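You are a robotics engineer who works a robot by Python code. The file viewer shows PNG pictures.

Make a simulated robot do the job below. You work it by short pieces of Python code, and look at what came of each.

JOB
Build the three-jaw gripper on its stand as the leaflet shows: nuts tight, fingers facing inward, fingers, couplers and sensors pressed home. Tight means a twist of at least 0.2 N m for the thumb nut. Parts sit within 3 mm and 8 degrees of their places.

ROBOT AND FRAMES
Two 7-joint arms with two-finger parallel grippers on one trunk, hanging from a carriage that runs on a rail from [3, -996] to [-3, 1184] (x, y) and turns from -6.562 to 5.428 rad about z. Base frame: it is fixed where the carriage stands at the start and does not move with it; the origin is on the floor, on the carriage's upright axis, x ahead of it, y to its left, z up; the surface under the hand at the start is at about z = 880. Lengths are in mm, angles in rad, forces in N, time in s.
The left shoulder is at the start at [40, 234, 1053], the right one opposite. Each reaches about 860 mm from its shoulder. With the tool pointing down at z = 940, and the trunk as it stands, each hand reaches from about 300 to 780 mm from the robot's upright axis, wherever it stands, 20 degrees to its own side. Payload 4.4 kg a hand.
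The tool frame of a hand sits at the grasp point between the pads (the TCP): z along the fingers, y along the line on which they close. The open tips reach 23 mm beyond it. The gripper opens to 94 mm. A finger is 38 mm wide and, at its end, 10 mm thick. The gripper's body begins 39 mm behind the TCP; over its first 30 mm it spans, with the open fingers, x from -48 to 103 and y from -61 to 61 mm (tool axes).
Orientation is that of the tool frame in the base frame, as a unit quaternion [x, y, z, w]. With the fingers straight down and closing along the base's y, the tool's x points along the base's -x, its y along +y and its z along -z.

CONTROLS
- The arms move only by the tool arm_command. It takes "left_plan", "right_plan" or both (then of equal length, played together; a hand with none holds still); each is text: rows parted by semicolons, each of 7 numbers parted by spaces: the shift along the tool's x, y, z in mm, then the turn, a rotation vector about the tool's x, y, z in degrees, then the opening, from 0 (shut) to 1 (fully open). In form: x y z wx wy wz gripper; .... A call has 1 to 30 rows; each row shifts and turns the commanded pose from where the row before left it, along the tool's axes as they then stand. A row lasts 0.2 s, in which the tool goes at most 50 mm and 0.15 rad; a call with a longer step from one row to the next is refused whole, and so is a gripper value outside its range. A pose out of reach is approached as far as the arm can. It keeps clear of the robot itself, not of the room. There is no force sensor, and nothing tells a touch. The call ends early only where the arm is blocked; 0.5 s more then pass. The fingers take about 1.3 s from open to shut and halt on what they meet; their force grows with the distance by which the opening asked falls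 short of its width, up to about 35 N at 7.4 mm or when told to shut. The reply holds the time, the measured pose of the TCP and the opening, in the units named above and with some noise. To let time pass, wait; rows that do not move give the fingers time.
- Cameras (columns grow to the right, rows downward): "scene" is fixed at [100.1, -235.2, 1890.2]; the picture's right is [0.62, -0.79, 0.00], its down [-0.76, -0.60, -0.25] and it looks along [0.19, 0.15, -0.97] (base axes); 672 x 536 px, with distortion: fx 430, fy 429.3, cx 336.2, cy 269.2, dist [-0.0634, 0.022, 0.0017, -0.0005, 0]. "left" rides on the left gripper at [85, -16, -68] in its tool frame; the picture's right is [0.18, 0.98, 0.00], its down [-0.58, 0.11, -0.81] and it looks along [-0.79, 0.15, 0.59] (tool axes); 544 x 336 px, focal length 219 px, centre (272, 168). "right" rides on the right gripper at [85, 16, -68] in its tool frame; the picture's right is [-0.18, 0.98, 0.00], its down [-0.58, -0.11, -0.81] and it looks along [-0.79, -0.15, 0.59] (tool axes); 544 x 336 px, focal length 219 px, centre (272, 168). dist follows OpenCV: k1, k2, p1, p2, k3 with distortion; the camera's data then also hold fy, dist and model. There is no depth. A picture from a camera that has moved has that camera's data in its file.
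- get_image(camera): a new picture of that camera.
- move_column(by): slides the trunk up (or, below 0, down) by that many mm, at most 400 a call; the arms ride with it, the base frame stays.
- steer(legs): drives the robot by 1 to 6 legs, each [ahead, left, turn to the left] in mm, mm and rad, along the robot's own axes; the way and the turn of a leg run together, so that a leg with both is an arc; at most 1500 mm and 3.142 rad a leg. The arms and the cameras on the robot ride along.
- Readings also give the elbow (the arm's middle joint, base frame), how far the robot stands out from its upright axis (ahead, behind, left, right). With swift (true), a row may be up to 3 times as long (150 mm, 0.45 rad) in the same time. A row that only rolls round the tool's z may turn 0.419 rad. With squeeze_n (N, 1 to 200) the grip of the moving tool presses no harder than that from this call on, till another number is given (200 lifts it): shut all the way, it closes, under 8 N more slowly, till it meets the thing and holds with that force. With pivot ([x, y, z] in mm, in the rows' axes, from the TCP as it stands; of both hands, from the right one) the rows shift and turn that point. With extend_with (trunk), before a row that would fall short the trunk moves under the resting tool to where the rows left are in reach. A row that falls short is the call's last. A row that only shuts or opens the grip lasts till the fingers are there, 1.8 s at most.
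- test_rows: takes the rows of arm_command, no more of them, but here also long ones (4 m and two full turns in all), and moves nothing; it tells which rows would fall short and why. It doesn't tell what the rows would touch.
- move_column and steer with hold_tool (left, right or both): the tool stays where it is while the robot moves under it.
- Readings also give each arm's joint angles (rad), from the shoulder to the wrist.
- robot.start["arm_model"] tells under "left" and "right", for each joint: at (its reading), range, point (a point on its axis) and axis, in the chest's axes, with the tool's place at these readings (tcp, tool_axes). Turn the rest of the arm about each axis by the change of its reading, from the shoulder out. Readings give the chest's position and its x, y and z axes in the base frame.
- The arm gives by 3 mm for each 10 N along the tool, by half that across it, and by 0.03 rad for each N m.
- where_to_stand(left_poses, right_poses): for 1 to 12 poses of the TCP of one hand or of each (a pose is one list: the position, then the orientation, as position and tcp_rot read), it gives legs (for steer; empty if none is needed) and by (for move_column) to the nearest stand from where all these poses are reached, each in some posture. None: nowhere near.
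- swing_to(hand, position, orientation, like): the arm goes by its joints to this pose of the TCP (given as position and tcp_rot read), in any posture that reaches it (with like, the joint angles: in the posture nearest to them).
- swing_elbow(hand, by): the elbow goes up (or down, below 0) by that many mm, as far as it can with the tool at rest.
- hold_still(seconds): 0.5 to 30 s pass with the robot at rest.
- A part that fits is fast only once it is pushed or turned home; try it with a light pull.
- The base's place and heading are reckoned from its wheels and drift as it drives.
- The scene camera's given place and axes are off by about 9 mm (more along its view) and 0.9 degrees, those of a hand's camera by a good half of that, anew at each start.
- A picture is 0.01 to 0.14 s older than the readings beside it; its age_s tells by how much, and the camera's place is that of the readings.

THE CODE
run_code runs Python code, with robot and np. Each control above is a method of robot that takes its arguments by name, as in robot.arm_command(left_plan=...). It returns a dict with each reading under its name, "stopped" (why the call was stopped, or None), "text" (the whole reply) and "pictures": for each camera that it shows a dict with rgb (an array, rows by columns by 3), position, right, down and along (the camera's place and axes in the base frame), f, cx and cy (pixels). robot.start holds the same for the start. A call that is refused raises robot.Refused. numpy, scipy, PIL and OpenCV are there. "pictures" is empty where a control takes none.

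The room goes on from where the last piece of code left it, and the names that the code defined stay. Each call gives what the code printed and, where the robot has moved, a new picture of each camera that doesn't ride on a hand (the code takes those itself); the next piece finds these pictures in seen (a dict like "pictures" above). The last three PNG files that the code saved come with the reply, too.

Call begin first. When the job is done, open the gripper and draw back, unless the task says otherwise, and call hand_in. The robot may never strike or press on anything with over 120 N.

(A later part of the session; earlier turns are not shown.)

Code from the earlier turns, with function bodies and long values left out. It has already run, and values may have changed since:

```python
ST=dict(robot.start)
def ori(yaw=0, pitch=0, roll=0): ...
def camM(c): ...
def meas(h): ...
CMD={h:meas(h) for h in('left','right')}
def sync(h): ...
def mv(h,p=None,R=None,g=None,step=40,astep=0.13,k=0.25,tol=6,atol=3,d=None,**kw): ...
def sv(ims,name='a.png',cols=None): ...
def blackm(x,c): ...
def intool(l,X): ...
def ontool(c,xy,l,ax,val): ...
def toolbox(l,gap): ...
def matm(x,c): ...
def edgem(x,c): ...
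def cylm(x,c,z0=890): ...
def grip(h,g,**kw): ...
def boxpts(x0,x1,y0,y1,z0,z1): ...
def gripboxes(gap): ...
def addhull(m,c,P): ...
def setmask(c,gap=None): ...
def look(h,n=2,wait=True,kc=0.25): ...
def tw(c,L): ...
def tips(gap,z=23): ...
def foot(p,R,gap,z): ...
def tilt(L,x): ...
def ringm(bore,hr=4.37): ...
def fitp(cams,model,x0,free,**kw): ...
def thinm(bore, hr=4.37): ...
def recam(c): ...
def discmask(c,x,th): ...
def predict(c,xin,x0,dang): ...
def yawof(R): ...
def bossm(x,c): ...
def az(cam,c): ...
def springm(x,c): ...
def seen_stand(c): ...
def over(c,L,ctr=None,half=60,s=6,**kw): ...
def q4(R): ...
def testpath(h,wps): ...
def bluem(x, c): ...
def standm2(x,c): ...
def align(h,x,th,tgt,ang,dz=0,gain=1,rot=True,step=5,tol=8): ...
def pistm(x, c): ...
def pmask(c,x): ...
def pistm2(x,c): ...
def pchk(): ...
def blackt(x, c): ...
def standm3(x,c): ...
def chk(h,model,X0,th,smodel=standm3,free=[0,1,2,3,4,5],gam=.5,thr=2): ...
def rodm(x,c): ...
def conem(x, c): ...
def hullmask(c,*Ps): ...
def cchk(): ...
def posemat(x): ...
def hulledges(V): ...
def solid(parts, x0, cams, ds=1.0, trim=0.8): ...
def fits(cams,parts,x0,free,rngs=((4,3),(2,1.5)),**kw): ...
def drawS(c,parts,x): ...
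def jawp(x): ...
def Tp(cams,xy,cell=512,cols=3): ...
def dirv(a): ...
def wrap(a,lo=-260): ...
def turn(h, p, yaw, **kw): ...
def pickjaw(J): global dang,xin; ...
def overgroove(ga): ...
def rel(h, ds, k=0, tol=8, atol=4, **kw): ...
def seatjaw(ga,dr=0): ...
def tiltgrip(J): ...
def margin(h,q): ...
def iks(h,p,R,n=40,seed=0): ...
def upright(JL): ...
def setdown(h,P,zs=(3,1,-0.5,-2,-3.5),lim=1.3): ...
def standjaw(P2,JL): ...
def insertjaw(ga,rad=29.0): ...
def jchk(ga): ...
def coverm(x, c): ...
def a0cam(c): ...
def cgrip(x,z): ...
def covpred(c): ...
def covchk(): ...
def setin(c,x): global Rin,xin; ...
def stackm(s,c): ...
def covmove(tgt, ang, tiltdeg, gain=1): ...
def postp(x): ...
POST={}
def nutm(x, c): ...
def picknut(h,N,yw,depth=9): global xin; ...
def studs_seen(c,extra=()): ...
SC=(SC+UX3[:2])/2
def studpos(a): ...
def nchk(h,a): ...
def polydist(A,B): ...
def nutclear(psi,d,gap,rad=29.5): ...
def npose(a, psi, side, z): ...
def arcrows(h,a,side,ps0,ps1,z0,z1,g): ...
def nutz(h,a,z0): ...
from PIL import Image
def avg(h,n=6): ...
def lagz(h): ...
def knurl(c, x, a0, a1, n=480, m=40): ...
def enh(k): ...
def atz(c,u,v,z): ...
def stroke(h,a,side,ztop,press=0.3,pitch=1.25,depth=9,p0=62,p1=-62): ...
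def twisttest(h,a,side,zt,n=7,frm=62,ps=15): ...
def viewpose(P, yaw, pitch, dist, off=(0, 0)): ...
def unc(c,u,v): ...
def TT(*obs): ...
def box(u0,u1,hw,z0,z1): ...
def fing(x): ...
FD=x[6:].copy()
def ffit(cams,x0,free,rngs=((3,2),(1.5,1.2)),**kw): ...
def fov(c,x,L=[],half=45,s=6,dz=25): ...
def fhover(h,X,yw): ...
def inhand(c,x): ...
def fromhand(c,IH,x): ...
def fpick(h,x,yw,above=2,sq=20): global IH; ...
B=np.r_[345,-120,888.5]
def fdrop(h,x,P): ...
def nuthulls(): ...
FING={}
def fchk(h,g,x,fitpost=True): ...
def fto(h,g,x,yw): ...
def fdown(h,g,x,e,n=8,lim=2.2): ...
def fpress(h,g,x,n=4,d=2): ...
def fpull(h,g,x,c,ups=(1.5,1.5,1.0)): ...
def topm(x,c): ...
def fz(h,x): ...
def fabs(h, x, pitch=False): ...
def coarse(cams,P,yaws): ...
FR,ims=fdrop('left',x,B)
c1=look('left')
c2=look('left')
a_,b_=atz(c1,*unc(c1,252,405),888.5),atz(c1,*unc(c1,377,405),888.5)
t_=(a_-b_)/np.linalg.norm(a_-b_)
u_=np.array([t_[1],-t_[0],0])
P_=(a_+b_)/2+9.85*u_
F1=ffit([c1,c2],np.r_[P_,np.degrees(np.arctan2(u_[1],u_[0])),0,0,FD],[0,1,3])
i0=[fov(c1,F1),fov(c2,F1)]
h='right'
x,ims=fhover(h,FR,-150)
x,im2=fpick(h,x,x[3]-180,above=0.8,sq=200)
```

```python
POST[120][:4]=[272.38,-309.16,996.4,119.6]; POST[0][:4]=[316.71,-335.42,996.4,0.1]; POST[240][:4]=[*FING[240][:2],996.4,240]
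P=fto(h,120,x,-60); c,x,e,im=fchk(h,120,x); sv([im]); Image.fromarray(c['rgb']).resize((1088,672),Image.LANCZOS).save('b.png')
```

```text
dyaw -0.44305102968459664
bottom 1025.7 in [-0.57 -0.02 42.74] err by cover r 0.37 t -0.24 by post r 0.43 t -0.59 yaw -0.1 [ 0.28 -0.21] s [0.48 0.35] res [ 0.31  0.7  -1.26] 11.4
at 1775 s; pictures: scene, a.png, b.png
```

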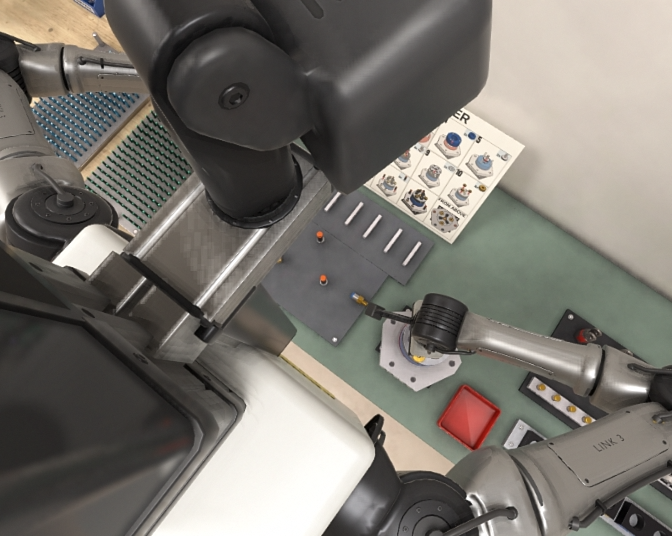

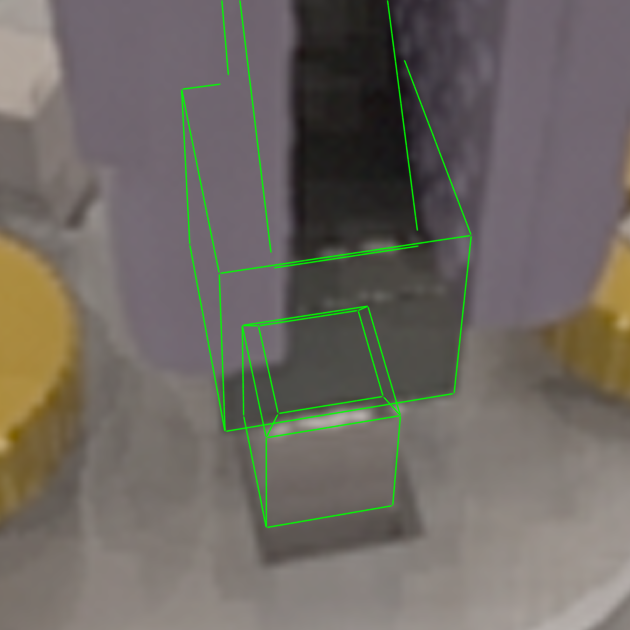

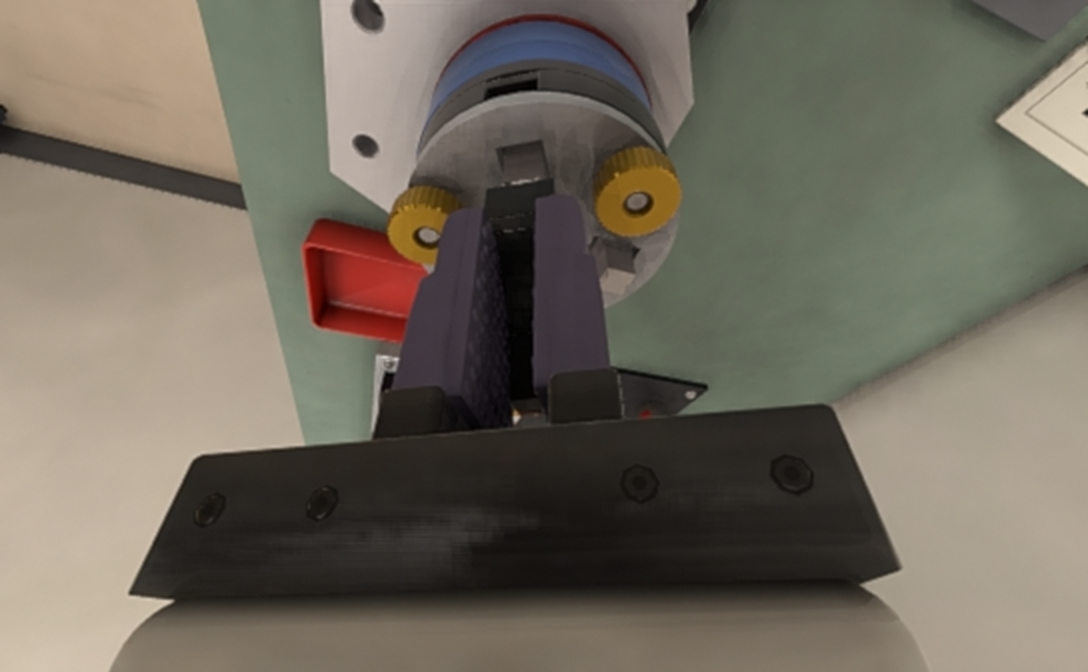

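```python
def fseat(h,g,x,e):
    mv(h,d=[-e[0]*.7,-e[1]*.7,-(x[2]-1021)],k=0,step=4); c,x,e,im=fchk(h,g,x)
    if np.linalg.norm(e)>0.8: mv(h,d=[-e[0]*.7,-e[1]*.7,0],k=0); c,x,e,im=fchk(h,g,x)
    r0=c['tcp'][2]-CMD[h][0][2]
    for dz in (-2.5,-2.5,-3,-4):
        mv(h,d=[0,0,dz],k=0,step=3,tol=9); c,x,d=fz(h,x)
        if c['tcp'][2]-CMD[h][0][2]-r0>2: print('blocked'); return c,x,d,False
    for i in range(2):
        er=SC+d[:2]+28.7*dirv(g+.25)[:2]-x[:2]; print('er',er)
        if np.linalg.norm(er)<0.55: break
        mv(h,d=[er[0]*.9,er[1]*.9,0],k=0); c,x,d=fz(h,x)
    mv(h,d=[0,0,-(x[2]-d[2]-1005.3)],k=0,step=3); c,x,d=fz(h,x)
    for dz in (-1.5,-2,-3,-3): mv(h,d=[0,0,dz],k=0,tol=20,step=2); c,x,d=fz(h,x)
    return c,x,d,True
c,x,d,ok=fseat(h,120,x,e); sv([over(c,topm(d,c)+drawS(c,fing,x),ctr=x[:3],half=(100,70),s=5)])
```

```text
bottom 1021.6 in [-0.48  0.01 42.74] err by cover r 0.21 t -0.40 by post r 0.13 t 0.71 yaw -0.1 [ 0.3  -0.26] s [-0.08  0.94] res [ 0.13  1.49 -0.68] 11.4
cmd 1019.8 bottom 1019.56 rel 1018.24 radial 29.54 ang 117.2 in [-0.49 -0.03] res [ 0.04  1.13 -0.2 ]
cmd 1017.3 bottom 1016.91 rel 1015.89 radial 29.55 ang 116.9 in [-0.47  0.1 ] res [ 0.05  0.85 -0.35]
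cmd 1014.3 bottom 1013.63 rel 1012.57 radial 29.42 ang 117.4 in [-0.46  0.05] res [-0.1   0.95 -0.63]
cmd 1010.3 bottom 1009.66 rel 1008.21 radial 29.17 ang 117.5 in [-0.48  0.09] res [-0.03  1.   -0.6 ]
er [-0.98 -1.08]
cmd 1010.3 bottom 1009.79 rel 1009.10 radial 29.00 ang 119.6 in [-0.47  0.05] res [-0.16  0.98 -0.47]
er [-0.15 -0.43]
cmd 1006.5 bottom 1006.89 rel 1005.82 radial 29.05 ang 119.4 in [-0.46  0.11] res [0.5  0.8  0.44]
cmd 1005.0 bottom 1004.56 rel 1004.08 radial 28.97 ang 119.3 in [-0.3   0.06] res [ 0.85  1.16 -0.4 ]
cmd 1003.0 bottom 1003.95 rel 1003.94 radial 28.94 ang 119.2 in [-0.3   0.05] res [0.83 1.08 1.  ]
cmd 1000.0 bottom 1004.30 rel 1003.90 radial 28.89 ang 119.0 in [-0.33  0.04] res [1.2  1.45 4.35]
cmd 997.0 bottom 1004.47 rel 1003.83 radial 28.85 ang 118.8 in [-0.3   0.05] res [0.64 1.6  7.52]
at 1788 s; pictures: scene, a.png
```

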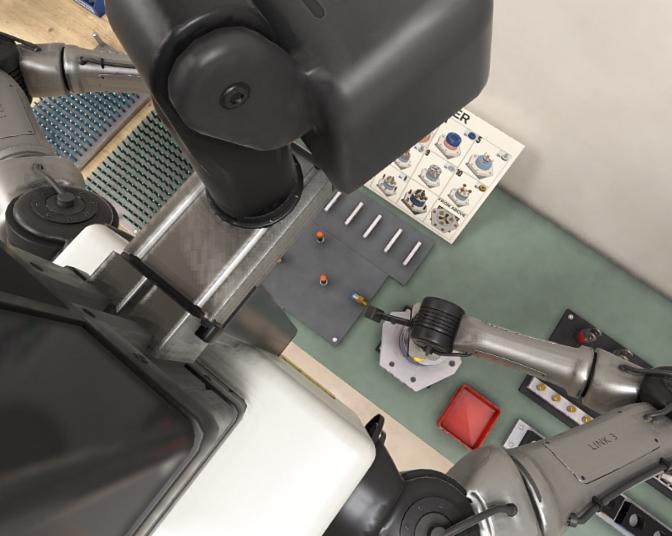

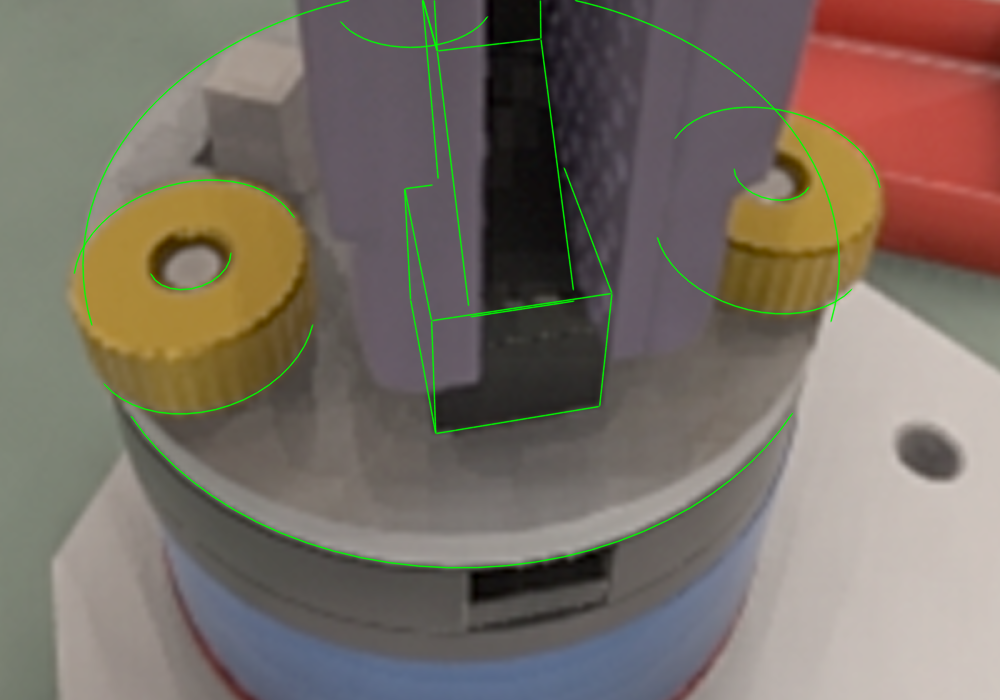

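```python
def flight(h,x):
    mv(h,d=[0,0,-1.5],k=0,tol=20); c,x,d=fz(h,x)
    mv(h,d=[0,0,(c['tcp'][2]-CMD[h][0][2])-2.0],k=0,tol=20,step=2); c,x,d=fz(h,x)
    grip(h,0.19); X=x.copy(); X[:3]-=d; X[2]=1004.3
    c,y,im0=fabs(h,X)
    print(grip(h,0,squeeze_n=2)); c,y,im1=fabs(h,y)
    mv(h,d=[0,0,6.5],k=0,step=1.5); c,y,im2=fabs(h,y); print('res',meas(h)[0]-CMD[h][0])
    sv([im0,im1,im2]); return y
y=flight(h,x)
```

```text
cmd 995.5 bottom 1004.77 rel 1003.88 radial 28.95 ang 118.6 in [-0.24 -0.01] res [1.   1.61 9.31]
cmd 1002.8 bottom 1004.75 rel 1004.00 radial 29.06 ang 118.5 in [-0.19  0.07] res [1.02 1.42 1.98]
tcp z 1046.6 finger radial 29.05 ang 119.0 [1004.3   119.42    0.3    -0.27] gap 17.2
12.2
tcp z 1046.6 finger radial 29.27 ang 118.5 [1004.3   119.42    0.3    -0.27] gap 12.2
tcp z 1049.7 finger radial 29.19 ang 118.8 [1004.3   119.42    0.3    -0.27] gap 12.2
res [ 0.08  1.36 -2.89]
at 1795 s; pictures: scene, a.png
```

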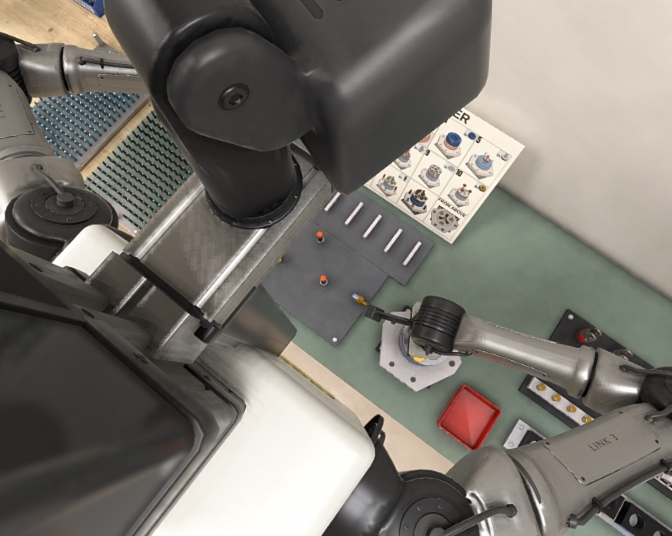

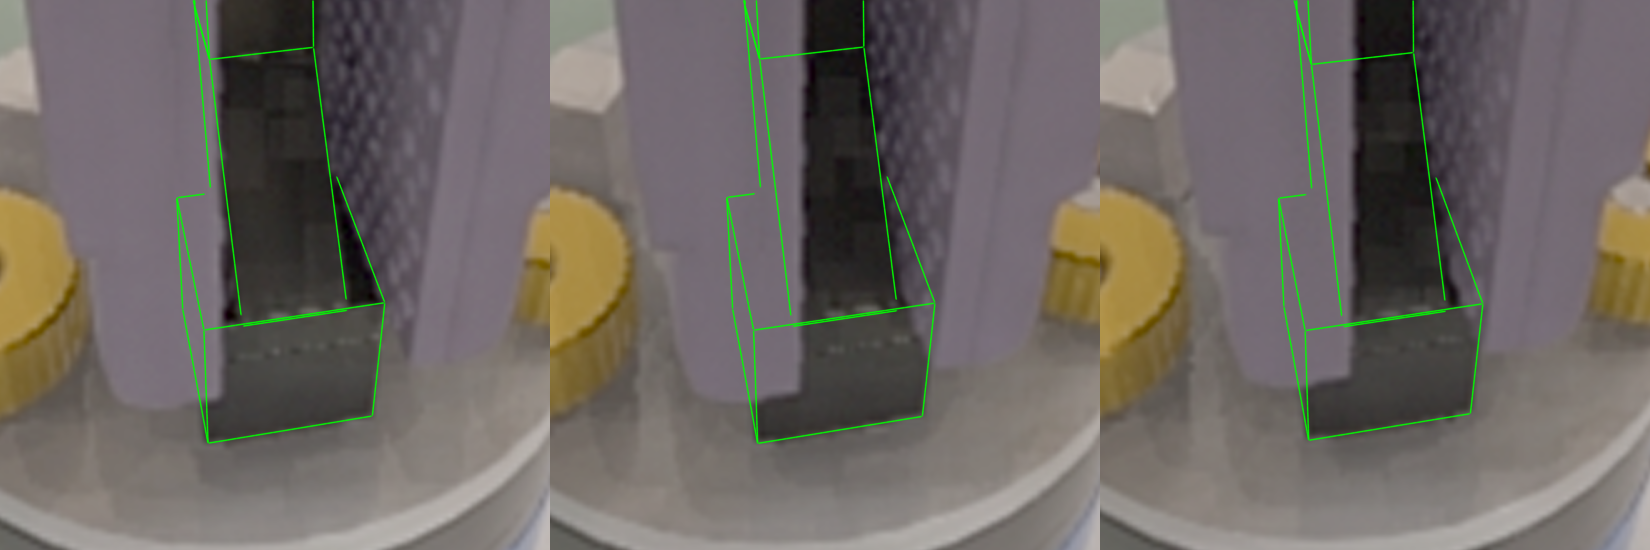

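```python
grip(h,0.24,squeeze_n=200); mv(h,d=[0,0,20],k=0.3,step=6); c,y,im0=fabs(h,y); mv(h,d=[0,0,35],k=0.3,step=10); c,y,im1=fabs(h,y); FING[120]=y.copy()
mv(h,d=[0,0,25]); turn(h,[420,-480,1150],-60)
sync('left'); x,ims=fhover('left',F1,54)
x,im2=fpick('left',x,x[3]); sv([im0[:540,:540],im1[:540,:540]]+im2,cols=2)
```

```text
tcp z 1070.8 finger radial 29.33 ang 118.6 [1004.3   119.42    0.3    -0.27] gap 22.9
tcp z 1106.4 finger radial 29.54 ang 118.8 [1004.3   119.42    0.3    -0.27] gap 22.9
[354.14 202.45 888.5   55.13] [-0.25  0.08 -0.36]
e [0.52 0.16]
e [-0.23  1.19] z 0.26397671949541746 [165.5, 403.6, 1271.3]
e [0.47 0.43]
gap 11.8
in hand [ 0.74  0.19 44.83] [55.15 -0.29  0.3 ] 11.8
at 1814 s; pictures: scene, a.png
```

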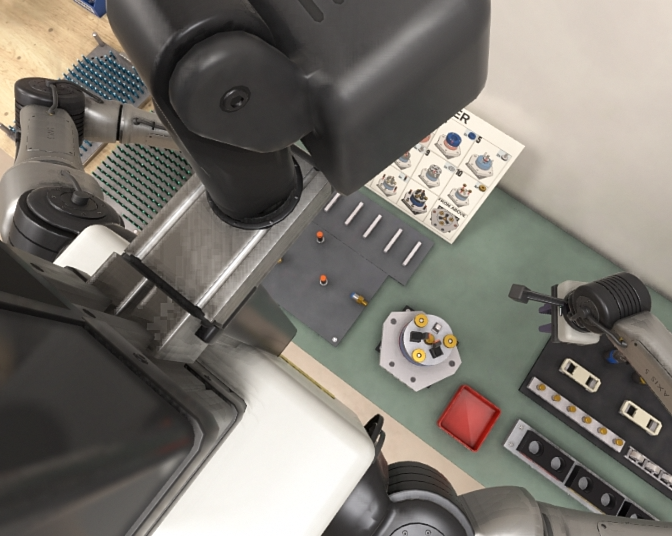

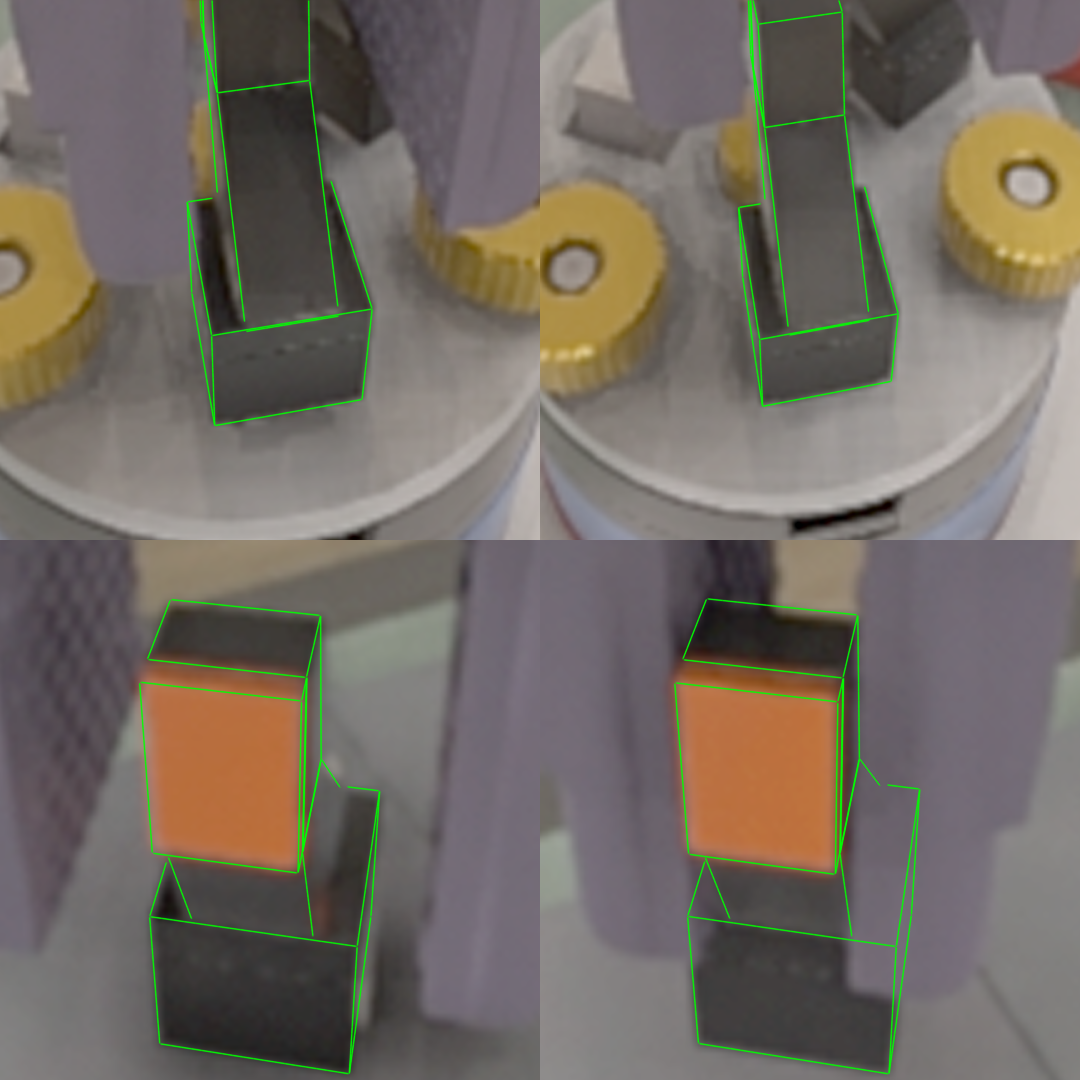

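```python
mv('left',d=[0,0,70],step=20); mv('left',[345,-120,1020],ori(30)); mv('left',[345,-120,965],step=15)
FR,ims=fdrop('left',x,B)
mv('left',[345,60,1050],ori(15)); mv('left',[380,250,1100],ori(0))
h='right'; sync(h); turn(h,[400,-220,1140],-120); 
x,im1=fhover(h,FR,-150); print(ST['right_elbow'])
x,im2=fpick(h,x,x[3]-180,above=0.8,sq=200); sv(im1+im2,cols=2)
```

```text
dz 2 res 0.3 11.6
dz 0.5 res -0.4 11.6
dz -1 res 0.6 11.6
dz -2.5 res 2.2 11.6
left standing at [ 342.92 -120.39  888.5    30.97]
[ 342.31 -121.34  888.5    29.47] [ 0.96 -0.03  0.72]
[369.5, -416.9, 1277.9]
e [ 1.06 -0.75]
e [-0.94  0.43] z 0.03560745669165044 [352.9, -408.6, 1246.9]
e [-0.6  -0.45]
gap 11.7
in hand [-0.93 -0.07 43.67] [29.39  0.08 -0.06] 11.6
at 1847 s; pictures: scene, a.png
```

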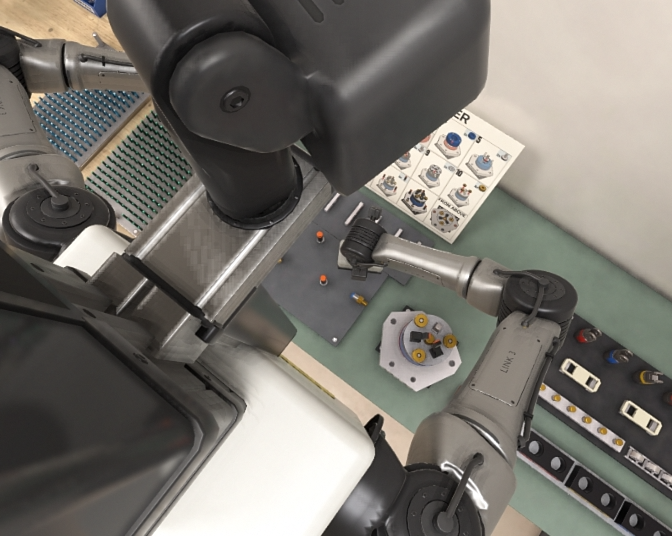

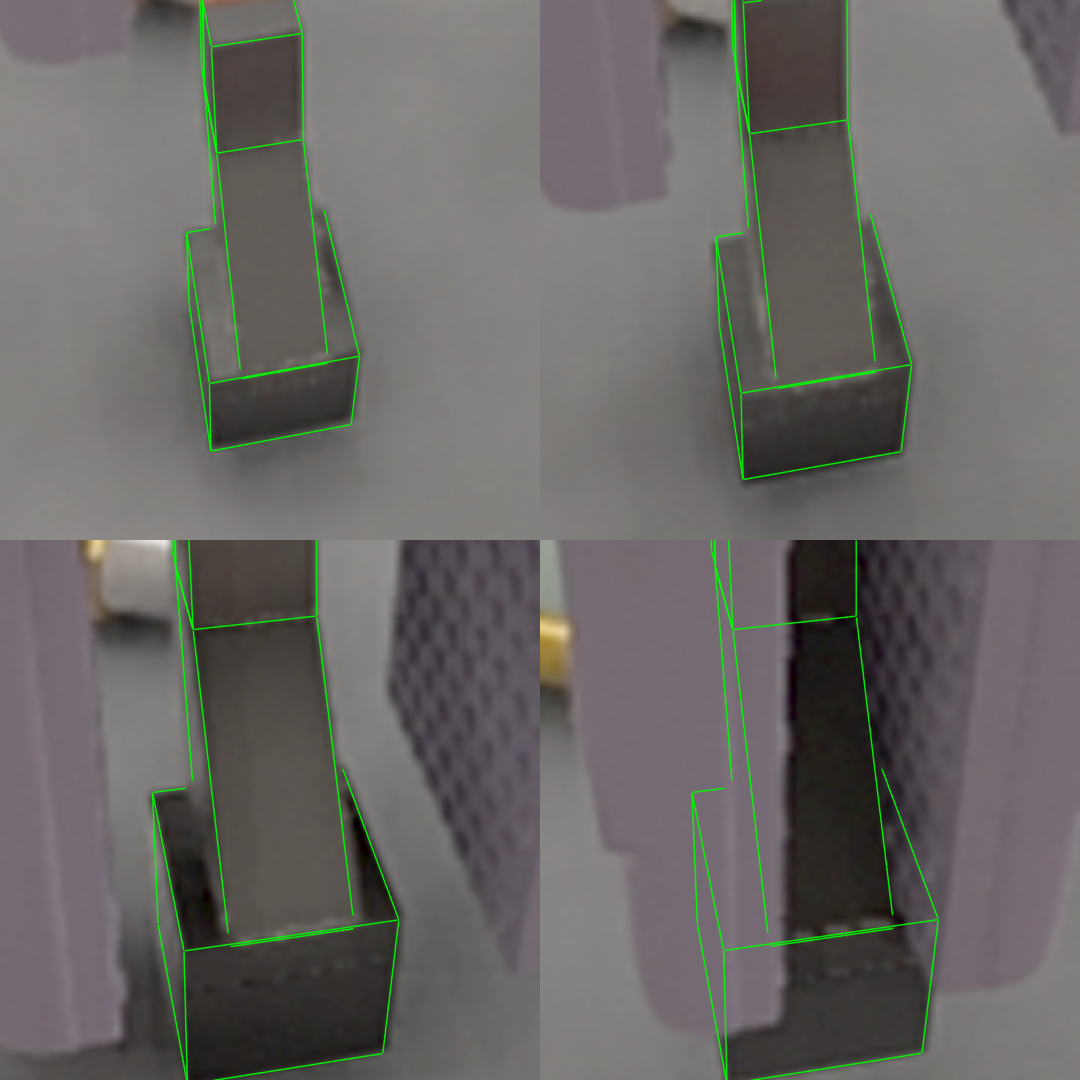

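```python
POST[120][:2]=FING[120][:2]
P=fto(h,0,x,-180); c,x,e,im=fchk(h,0,x); sv([im]); Image.fromarray(c['rgb']).resize((1088,672),Image.LANCZOS).save('b.png')
```

```text
dyaw 0.21005519865610722
bottom 1028.2 in [-0.94  0.08 43.67] err by cover r 0.79 t -0.02 by post r 0.80 t 0.44 yaw -0.0 [-0.06 -0.14] s [0.26 0.76] res [0.91 0.56 0.63] 11.6
at 1852 s; pictures: scene, a.png, b.png
```

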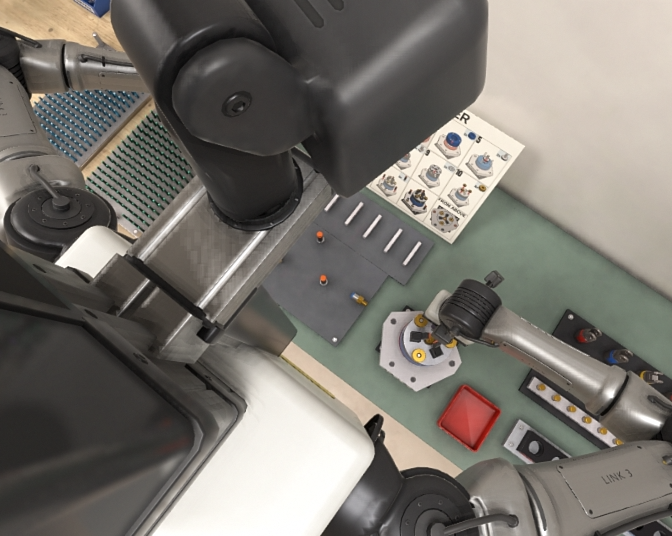

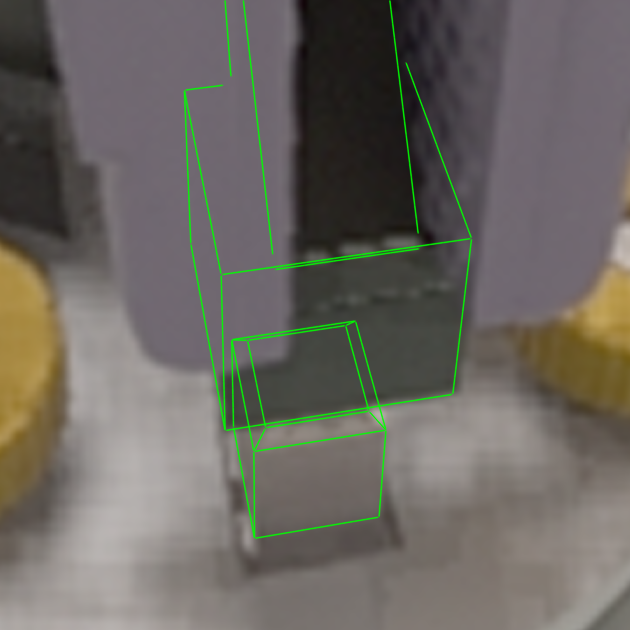

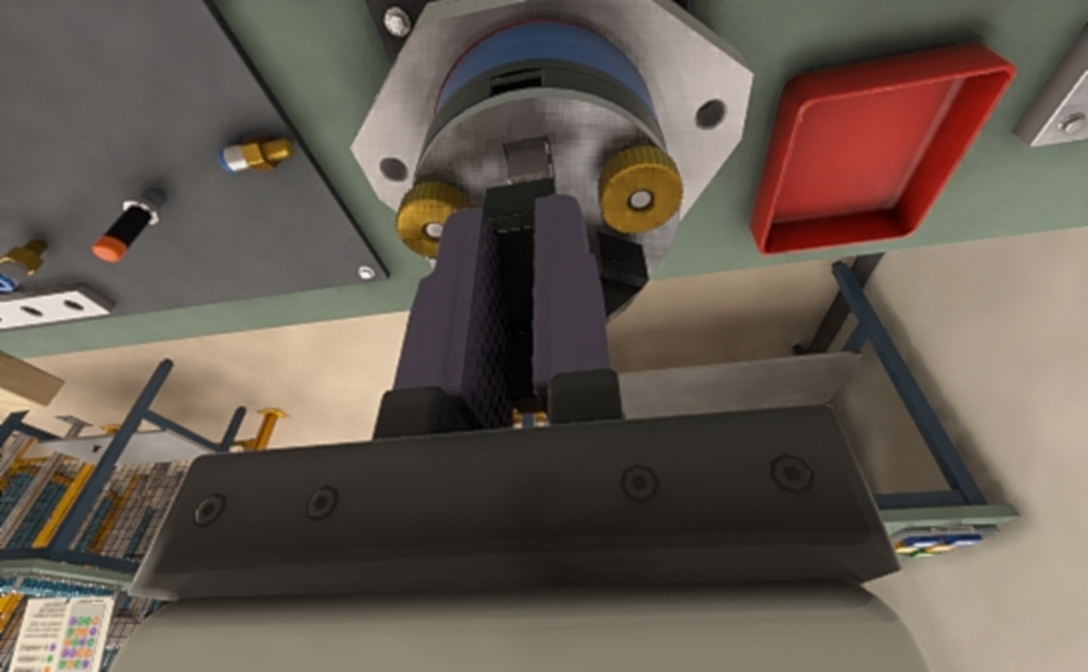

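```python
c,x,d,ok=fseat(h,0,x,e); sv([over(c,topm(d,c)+drawS(c,fing,x),ctr=x[:3],half=(100,70),s=5)])
```

```text
bottom 1021.1 in [-0.94  0.06 43.67] err by cover r -0.49 t 0.01 by post r -0.63 t 0.56 yaw 0.0 [-0.08 -0.18] s [ 0.1  -0.22] res [-0.   -0.24  0.7 ] 11.6
cmd 1017.9 bottom 1018.29 rel 1018.46 radial 30.15 ang 359.8 in [-0.96  0.03] res [0.22 0.38 0.42]
cmd 1015.4 bottom 1016.07 rel 1016.32 radial 30.50 ang 358.7 in [-0.96 -0.  ] res [ 0.49 -0.4   0.7 ]
cmd 1012.4 bottom 1015.51 rel 1015.39 radial 29.84 ang 359.2 in [-0.93  0.03] res [ 0.78 -0.06  3.13]
blocked
at 1856 s; pictures: scene, a.png
```

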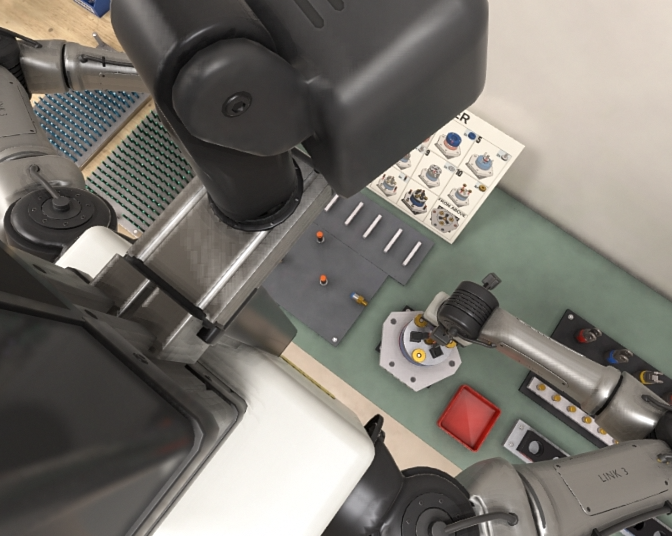

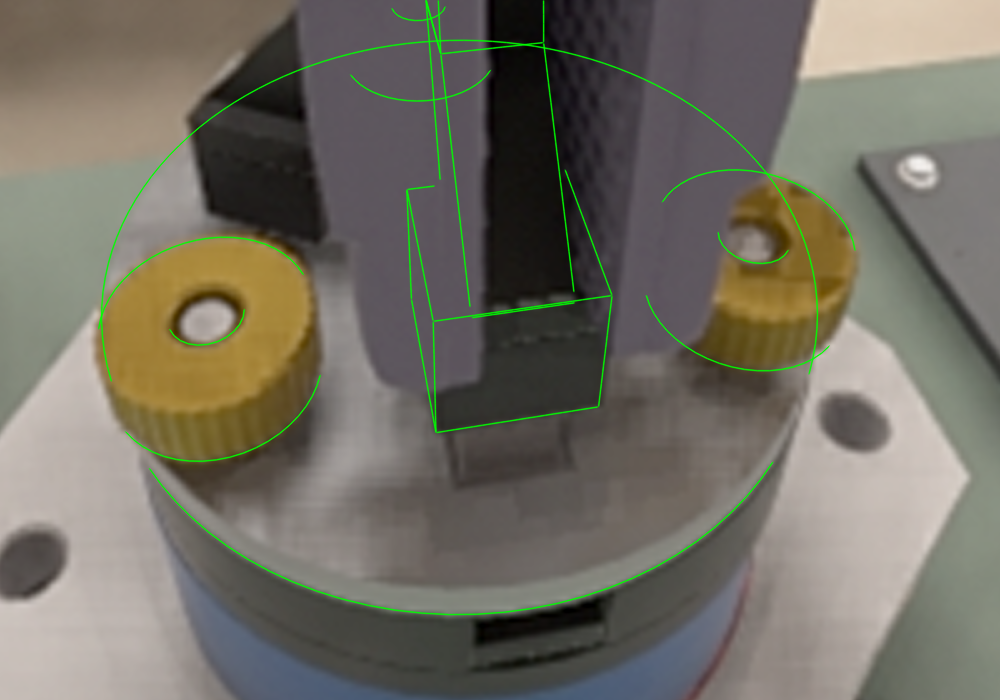

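```python
mv(h,d=[0,0,8],k=0,step=3); c,x,e,im=fchk(h,0,x); c,x,d=fz(h,x)
mv(h,d=[0,0,5],k=0,step=3); c,x,e,im2=fchk(h,0,x); c,x,d=fz(h,x); sv([im,im2])
```

```text
bottom 1021.5 in [-0.94  0.06 43.67] err by cover r 1.35 t -0.39 by post r 1.94 t 0.18 yaw 0.0 [-0.13 -0.11] s [0.72 0.14] res [ 2.52 -0.24  1.15] 11.6
cmd 1020.4 bottom 1021.48 rel 1021.26 radial 31.56 ang 359.6 in [-0.94  0.06] res [ 2.52 -0.21  1.1 ]
bottom 1026.1 in [-0.93  0.06 43.67] err by cover r 1.20 t -0.28 by post r 1.32 t 0.15 yaw -0.0 [-0.1  -0.16] s [-0.01  0.2 ] res [ 1.58 -0.1   0.76] 11.6
cmd 1025.4 bottom 1026.07 rel 1025.85 radial 31.30 ang 359.6 in [-0.96  0.05] res [ 1.58 -0.13  0.7 ]
at 1860 s; pictures: scene, a.png
```

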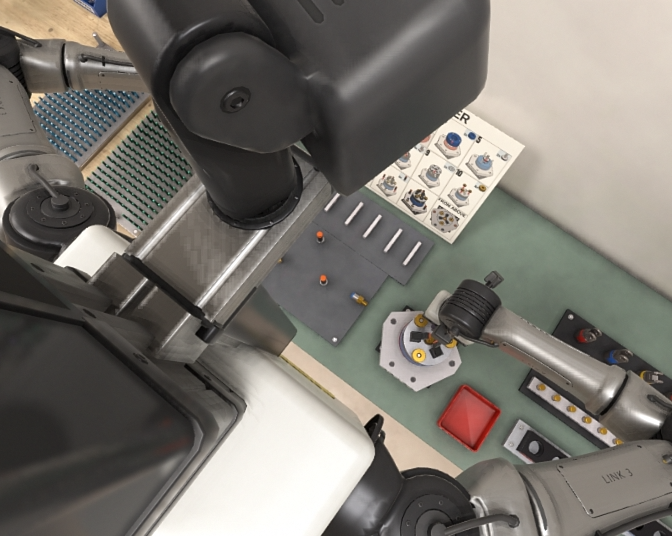

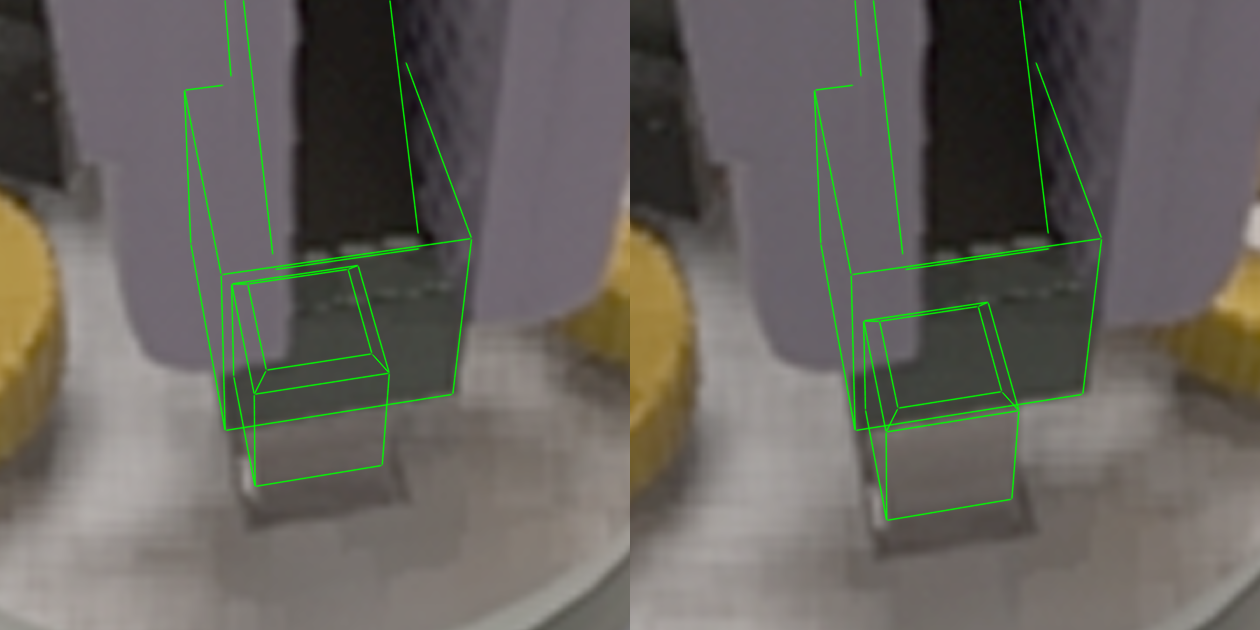

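```python
mv(h,d=[-0.9,0.15,-5],k=0,step=3); c,x,e,im=fchk(h,0,x); c,x,d=fz(h,x)
for dz in (-2,-1.5,-1.5,-1.5,-1.5,-2):
    mv(h,d=[0,0,dz],k=0,step=3,tol=9); c,x,d=fz(h,x)
    if c['tcp'][2]-CMD[h][0][2]>2.8: print('blocked'); break
sv([im,over(c,drawS(c,fing,x)+drawS(c,postp,np.r_[POST[0][:3]+d,POST[0][3:]]),ctr=x[:3],half=45,s=7,gam=.6)])
```

```text
bottom 1020.8 in [-0.94  0.06 43.67] err by cover r -0.30 t -0.32 by post r -0.59 t 0.41 yaw -0.0 [-0.09 -0.14] s [0.07 0.41] res [ 1.07 -0.08  0.39] 11.6
cmd 1020.4 bottom 1020.76 rel 1020.66 radial 29.90 ang 359.6 in [-0.94  0.08] res [ 1.07 -0.08  0.39]
cmd 1018.4 bottom 1018.76 rel 1018.52 radial 29.87 ang 359.7 in [-0.96  0.06] res [1.24 0.42 0.39]
cmd 1016.9 bottom 1017.44 rel 1017.02 radial 29.96 ang 359.5 in [-0.95  0.04] res [ 0.77 -0.49  0.57]
cmd 1015.4 bottom 1016.27 rel 1015.77 radial 29.84 ang 359.7 in [-0.96  0.01] res [ 1.05 -0.81  0.89]
cmd 1013.9 bottom 1014.49 rel 1014.34 radial 29.56 ang 359.6 in [-0.94  0.02] res [ 0.93 -0.39  0.62]
cmd 1012.4 bottom 1013.41 rel 1012.88 radial 29.58 ang 359.3 in [-0.94  0.14] res [ 0.58 -0.61  1.04]
cmd 1010.4 bottom 1010.70 rel 1010.36 radial 29.87 ang 359.4 in [-0.96  0.09] res [ 1.15 -0.07  0.32]
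at 1868 s; pictures: scene, a.png
```

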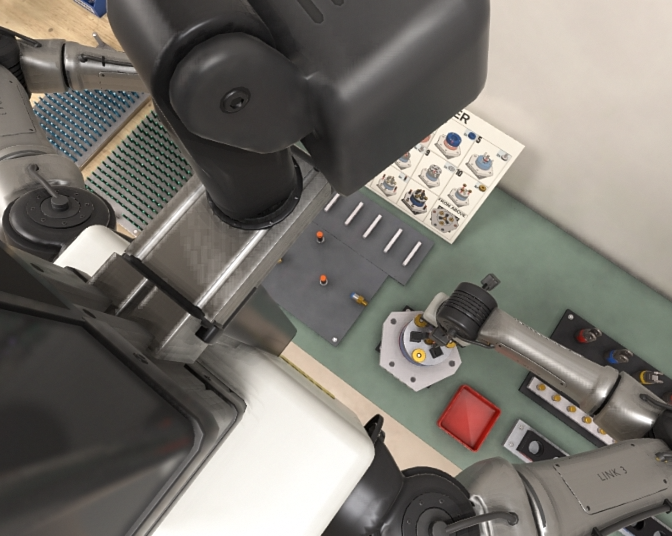

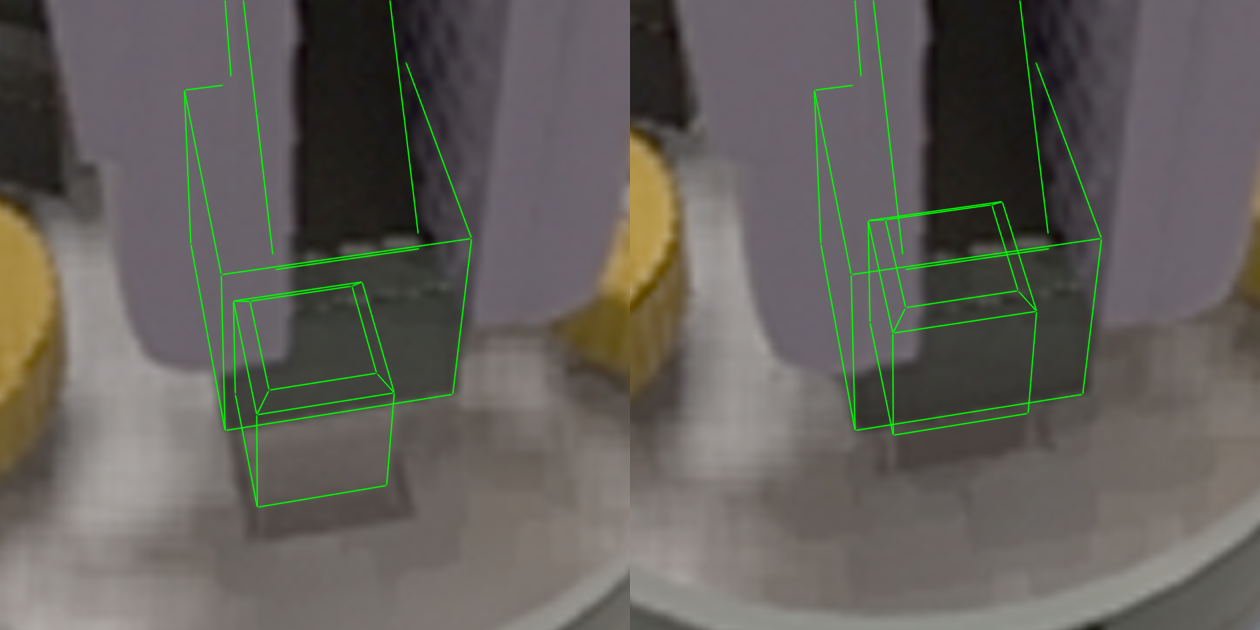

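```python
for i in range(3):
    er=SC+d[:2]+28.6*dirv(.25)[:2]-x[:2]; print('er',er)
    if np.linalg.norm(er)<0.6: break
    mv(h,d=[er[0]*.8,er[1]*.6,-0.5],k=0); c,x,d=fz(h,x)
mv(h,d=[0,0,-(x[2]-d[2]-1005.3)],k=0,step=2); c,x,d=fz(h,x)
for dz in (-1.5,-2,-3,-3): mv(h,d=[0,0,dz],k=0,tol=20,step=2); c,x,d=fz(h,x)
sv([over(c,topm(d,c)+drawS(c,fing,x),ctr=x[:3],half=(100,70),s=5)])
```

```text
er [-1.27  0.42]
cmd 1009.9 bottom 1010.55 rel 1010.32 radial 28.87 ang 359.7 in [-0.93  0.03] res [ 1.18 -0.06  0.67]
er [-0.27  0.29]
cmd 1004.9 bottom 1005.51 rel 1005.08 radial 29.11 ang 0.4 in [-0.95 -0.13] res [ 1.55 -0.5   0.66]
cmd 1003.4 bottom 1003.90 rel 1003.52 radial 29.18 ang 0.2 in [-0.88 -0.19] res [ 1.15 -0.56  0.55]
cmd 1001.4 bottom 1004.17 rel 1003.42 radial 29.10 ang 0.1 in [-0.9  -0.16] res [ 1.64 -0.76  2.81]
cmd 998.4 bottom 1003.98 rel 1003.50 radial 29.24 ang 0.3 in [-0.89 -0.15] res [ 1.61 -0.63  5.63]
cmd 995.4 bottom 1003.81 rel 1003.48 radial 29.27 ang 0.6 in [-0.9  -0.16] res [ 1.99 -0.34  8.45]
at 1875 s; pictures: scene, a.png
```

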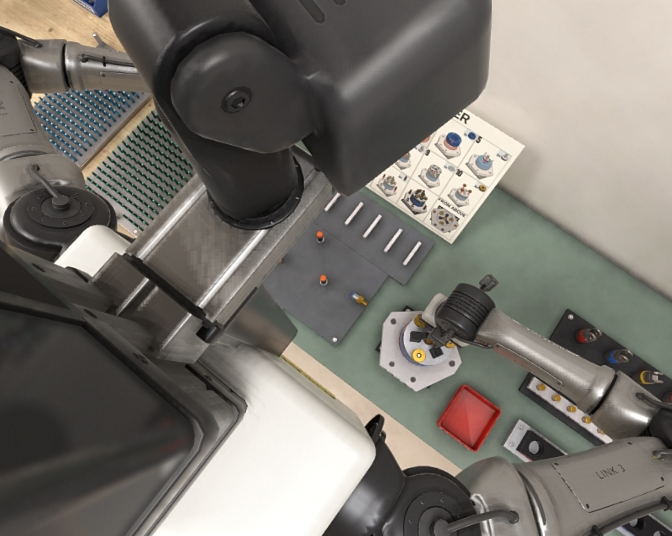

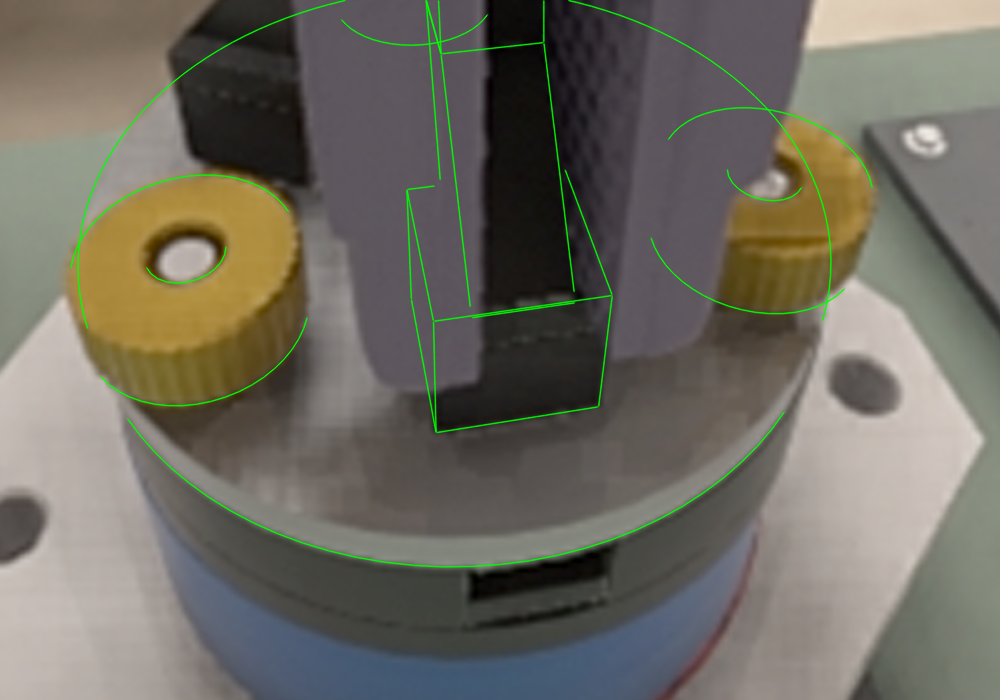

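```python
y=flight(h,x)
```

```text
cmd 993.9 bottom 1004.24 rel 1003.47 radial 29.32 ang 0.7 in [-0.9  -0.17] res [ 1.73  0.05 10.38]
cmd 1002.2 bottom 1003.37 rel 1003.62 radial 29.09 ang 0.7 in [-0.87 -0.17] res [ 1.42 -0.23  1.14]
tcp z 1045.1 finger radial 29.62 ang 359.9 [1004.3     0.07   -0.09   -0.32] gap 19.6
19.8
tcp z 1045.1 finger radial 29.59 ang 0.0 [1004.3     0.07   -0.09   -0.32] gap 19.8
tcp z 1052.8 finger radial 29.68 ang 1.5 [1004.3     0.07   -0.09   -0.32] gap 12.2
res [ 0.7   0.   -0.75]
at 1882 s; pictures: scene, a.png
```

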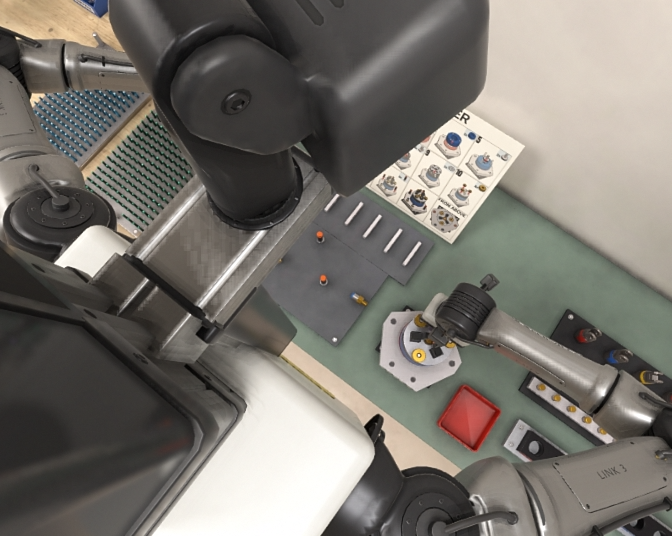

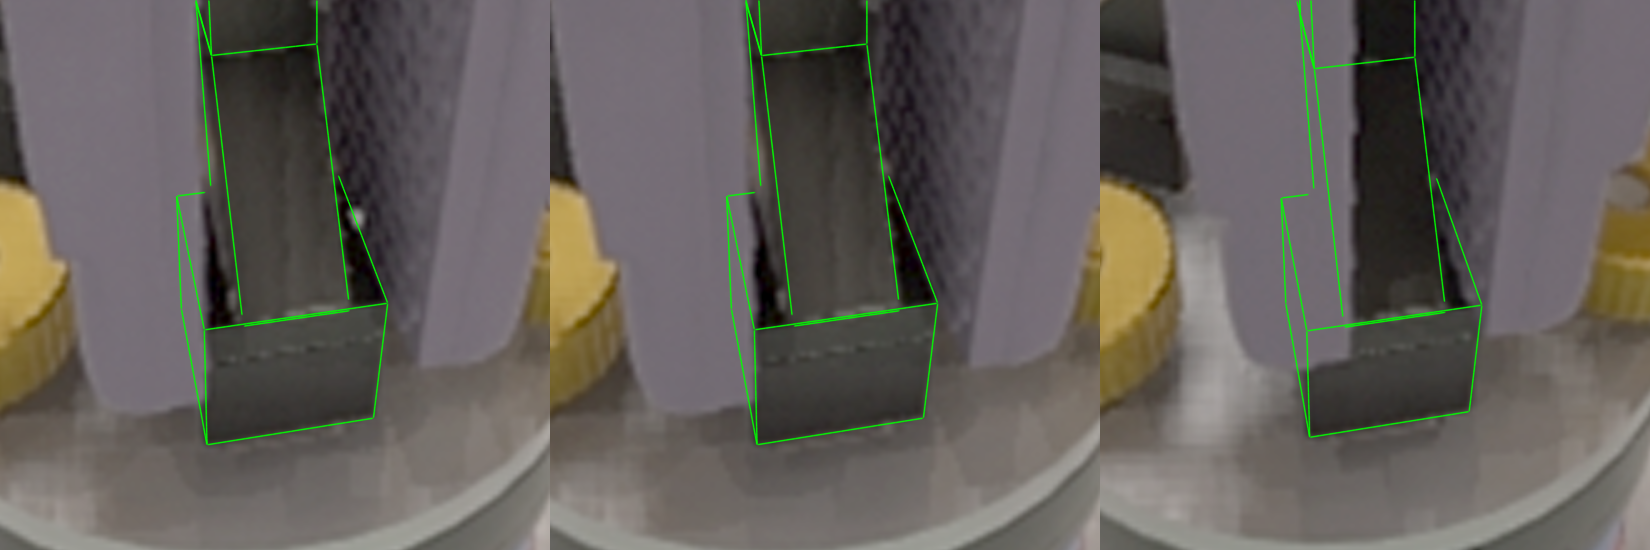

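```python
c,y,im0=fabs(h,y); mv(h,d=[0,0,5],k=0,step=1.5); c,y,im1=fabs(h,y); print('res',meas(h)[0]-CMD[h][0]); sv([im0,im1])
```

```text
tcp z 1052.8 finger radial 29.68 ang 1.5 [1004.3     0.07   -0.09   -0.32] gap 12.2
tcp z 1057.5 finger radial 28.85 ang 1.0 [1004.3     0.07   -0.09   -0.32] gap 12.2
res [ 0.81 -0.38  0.39]
at 1884 s; pictures: scene, a.png
```

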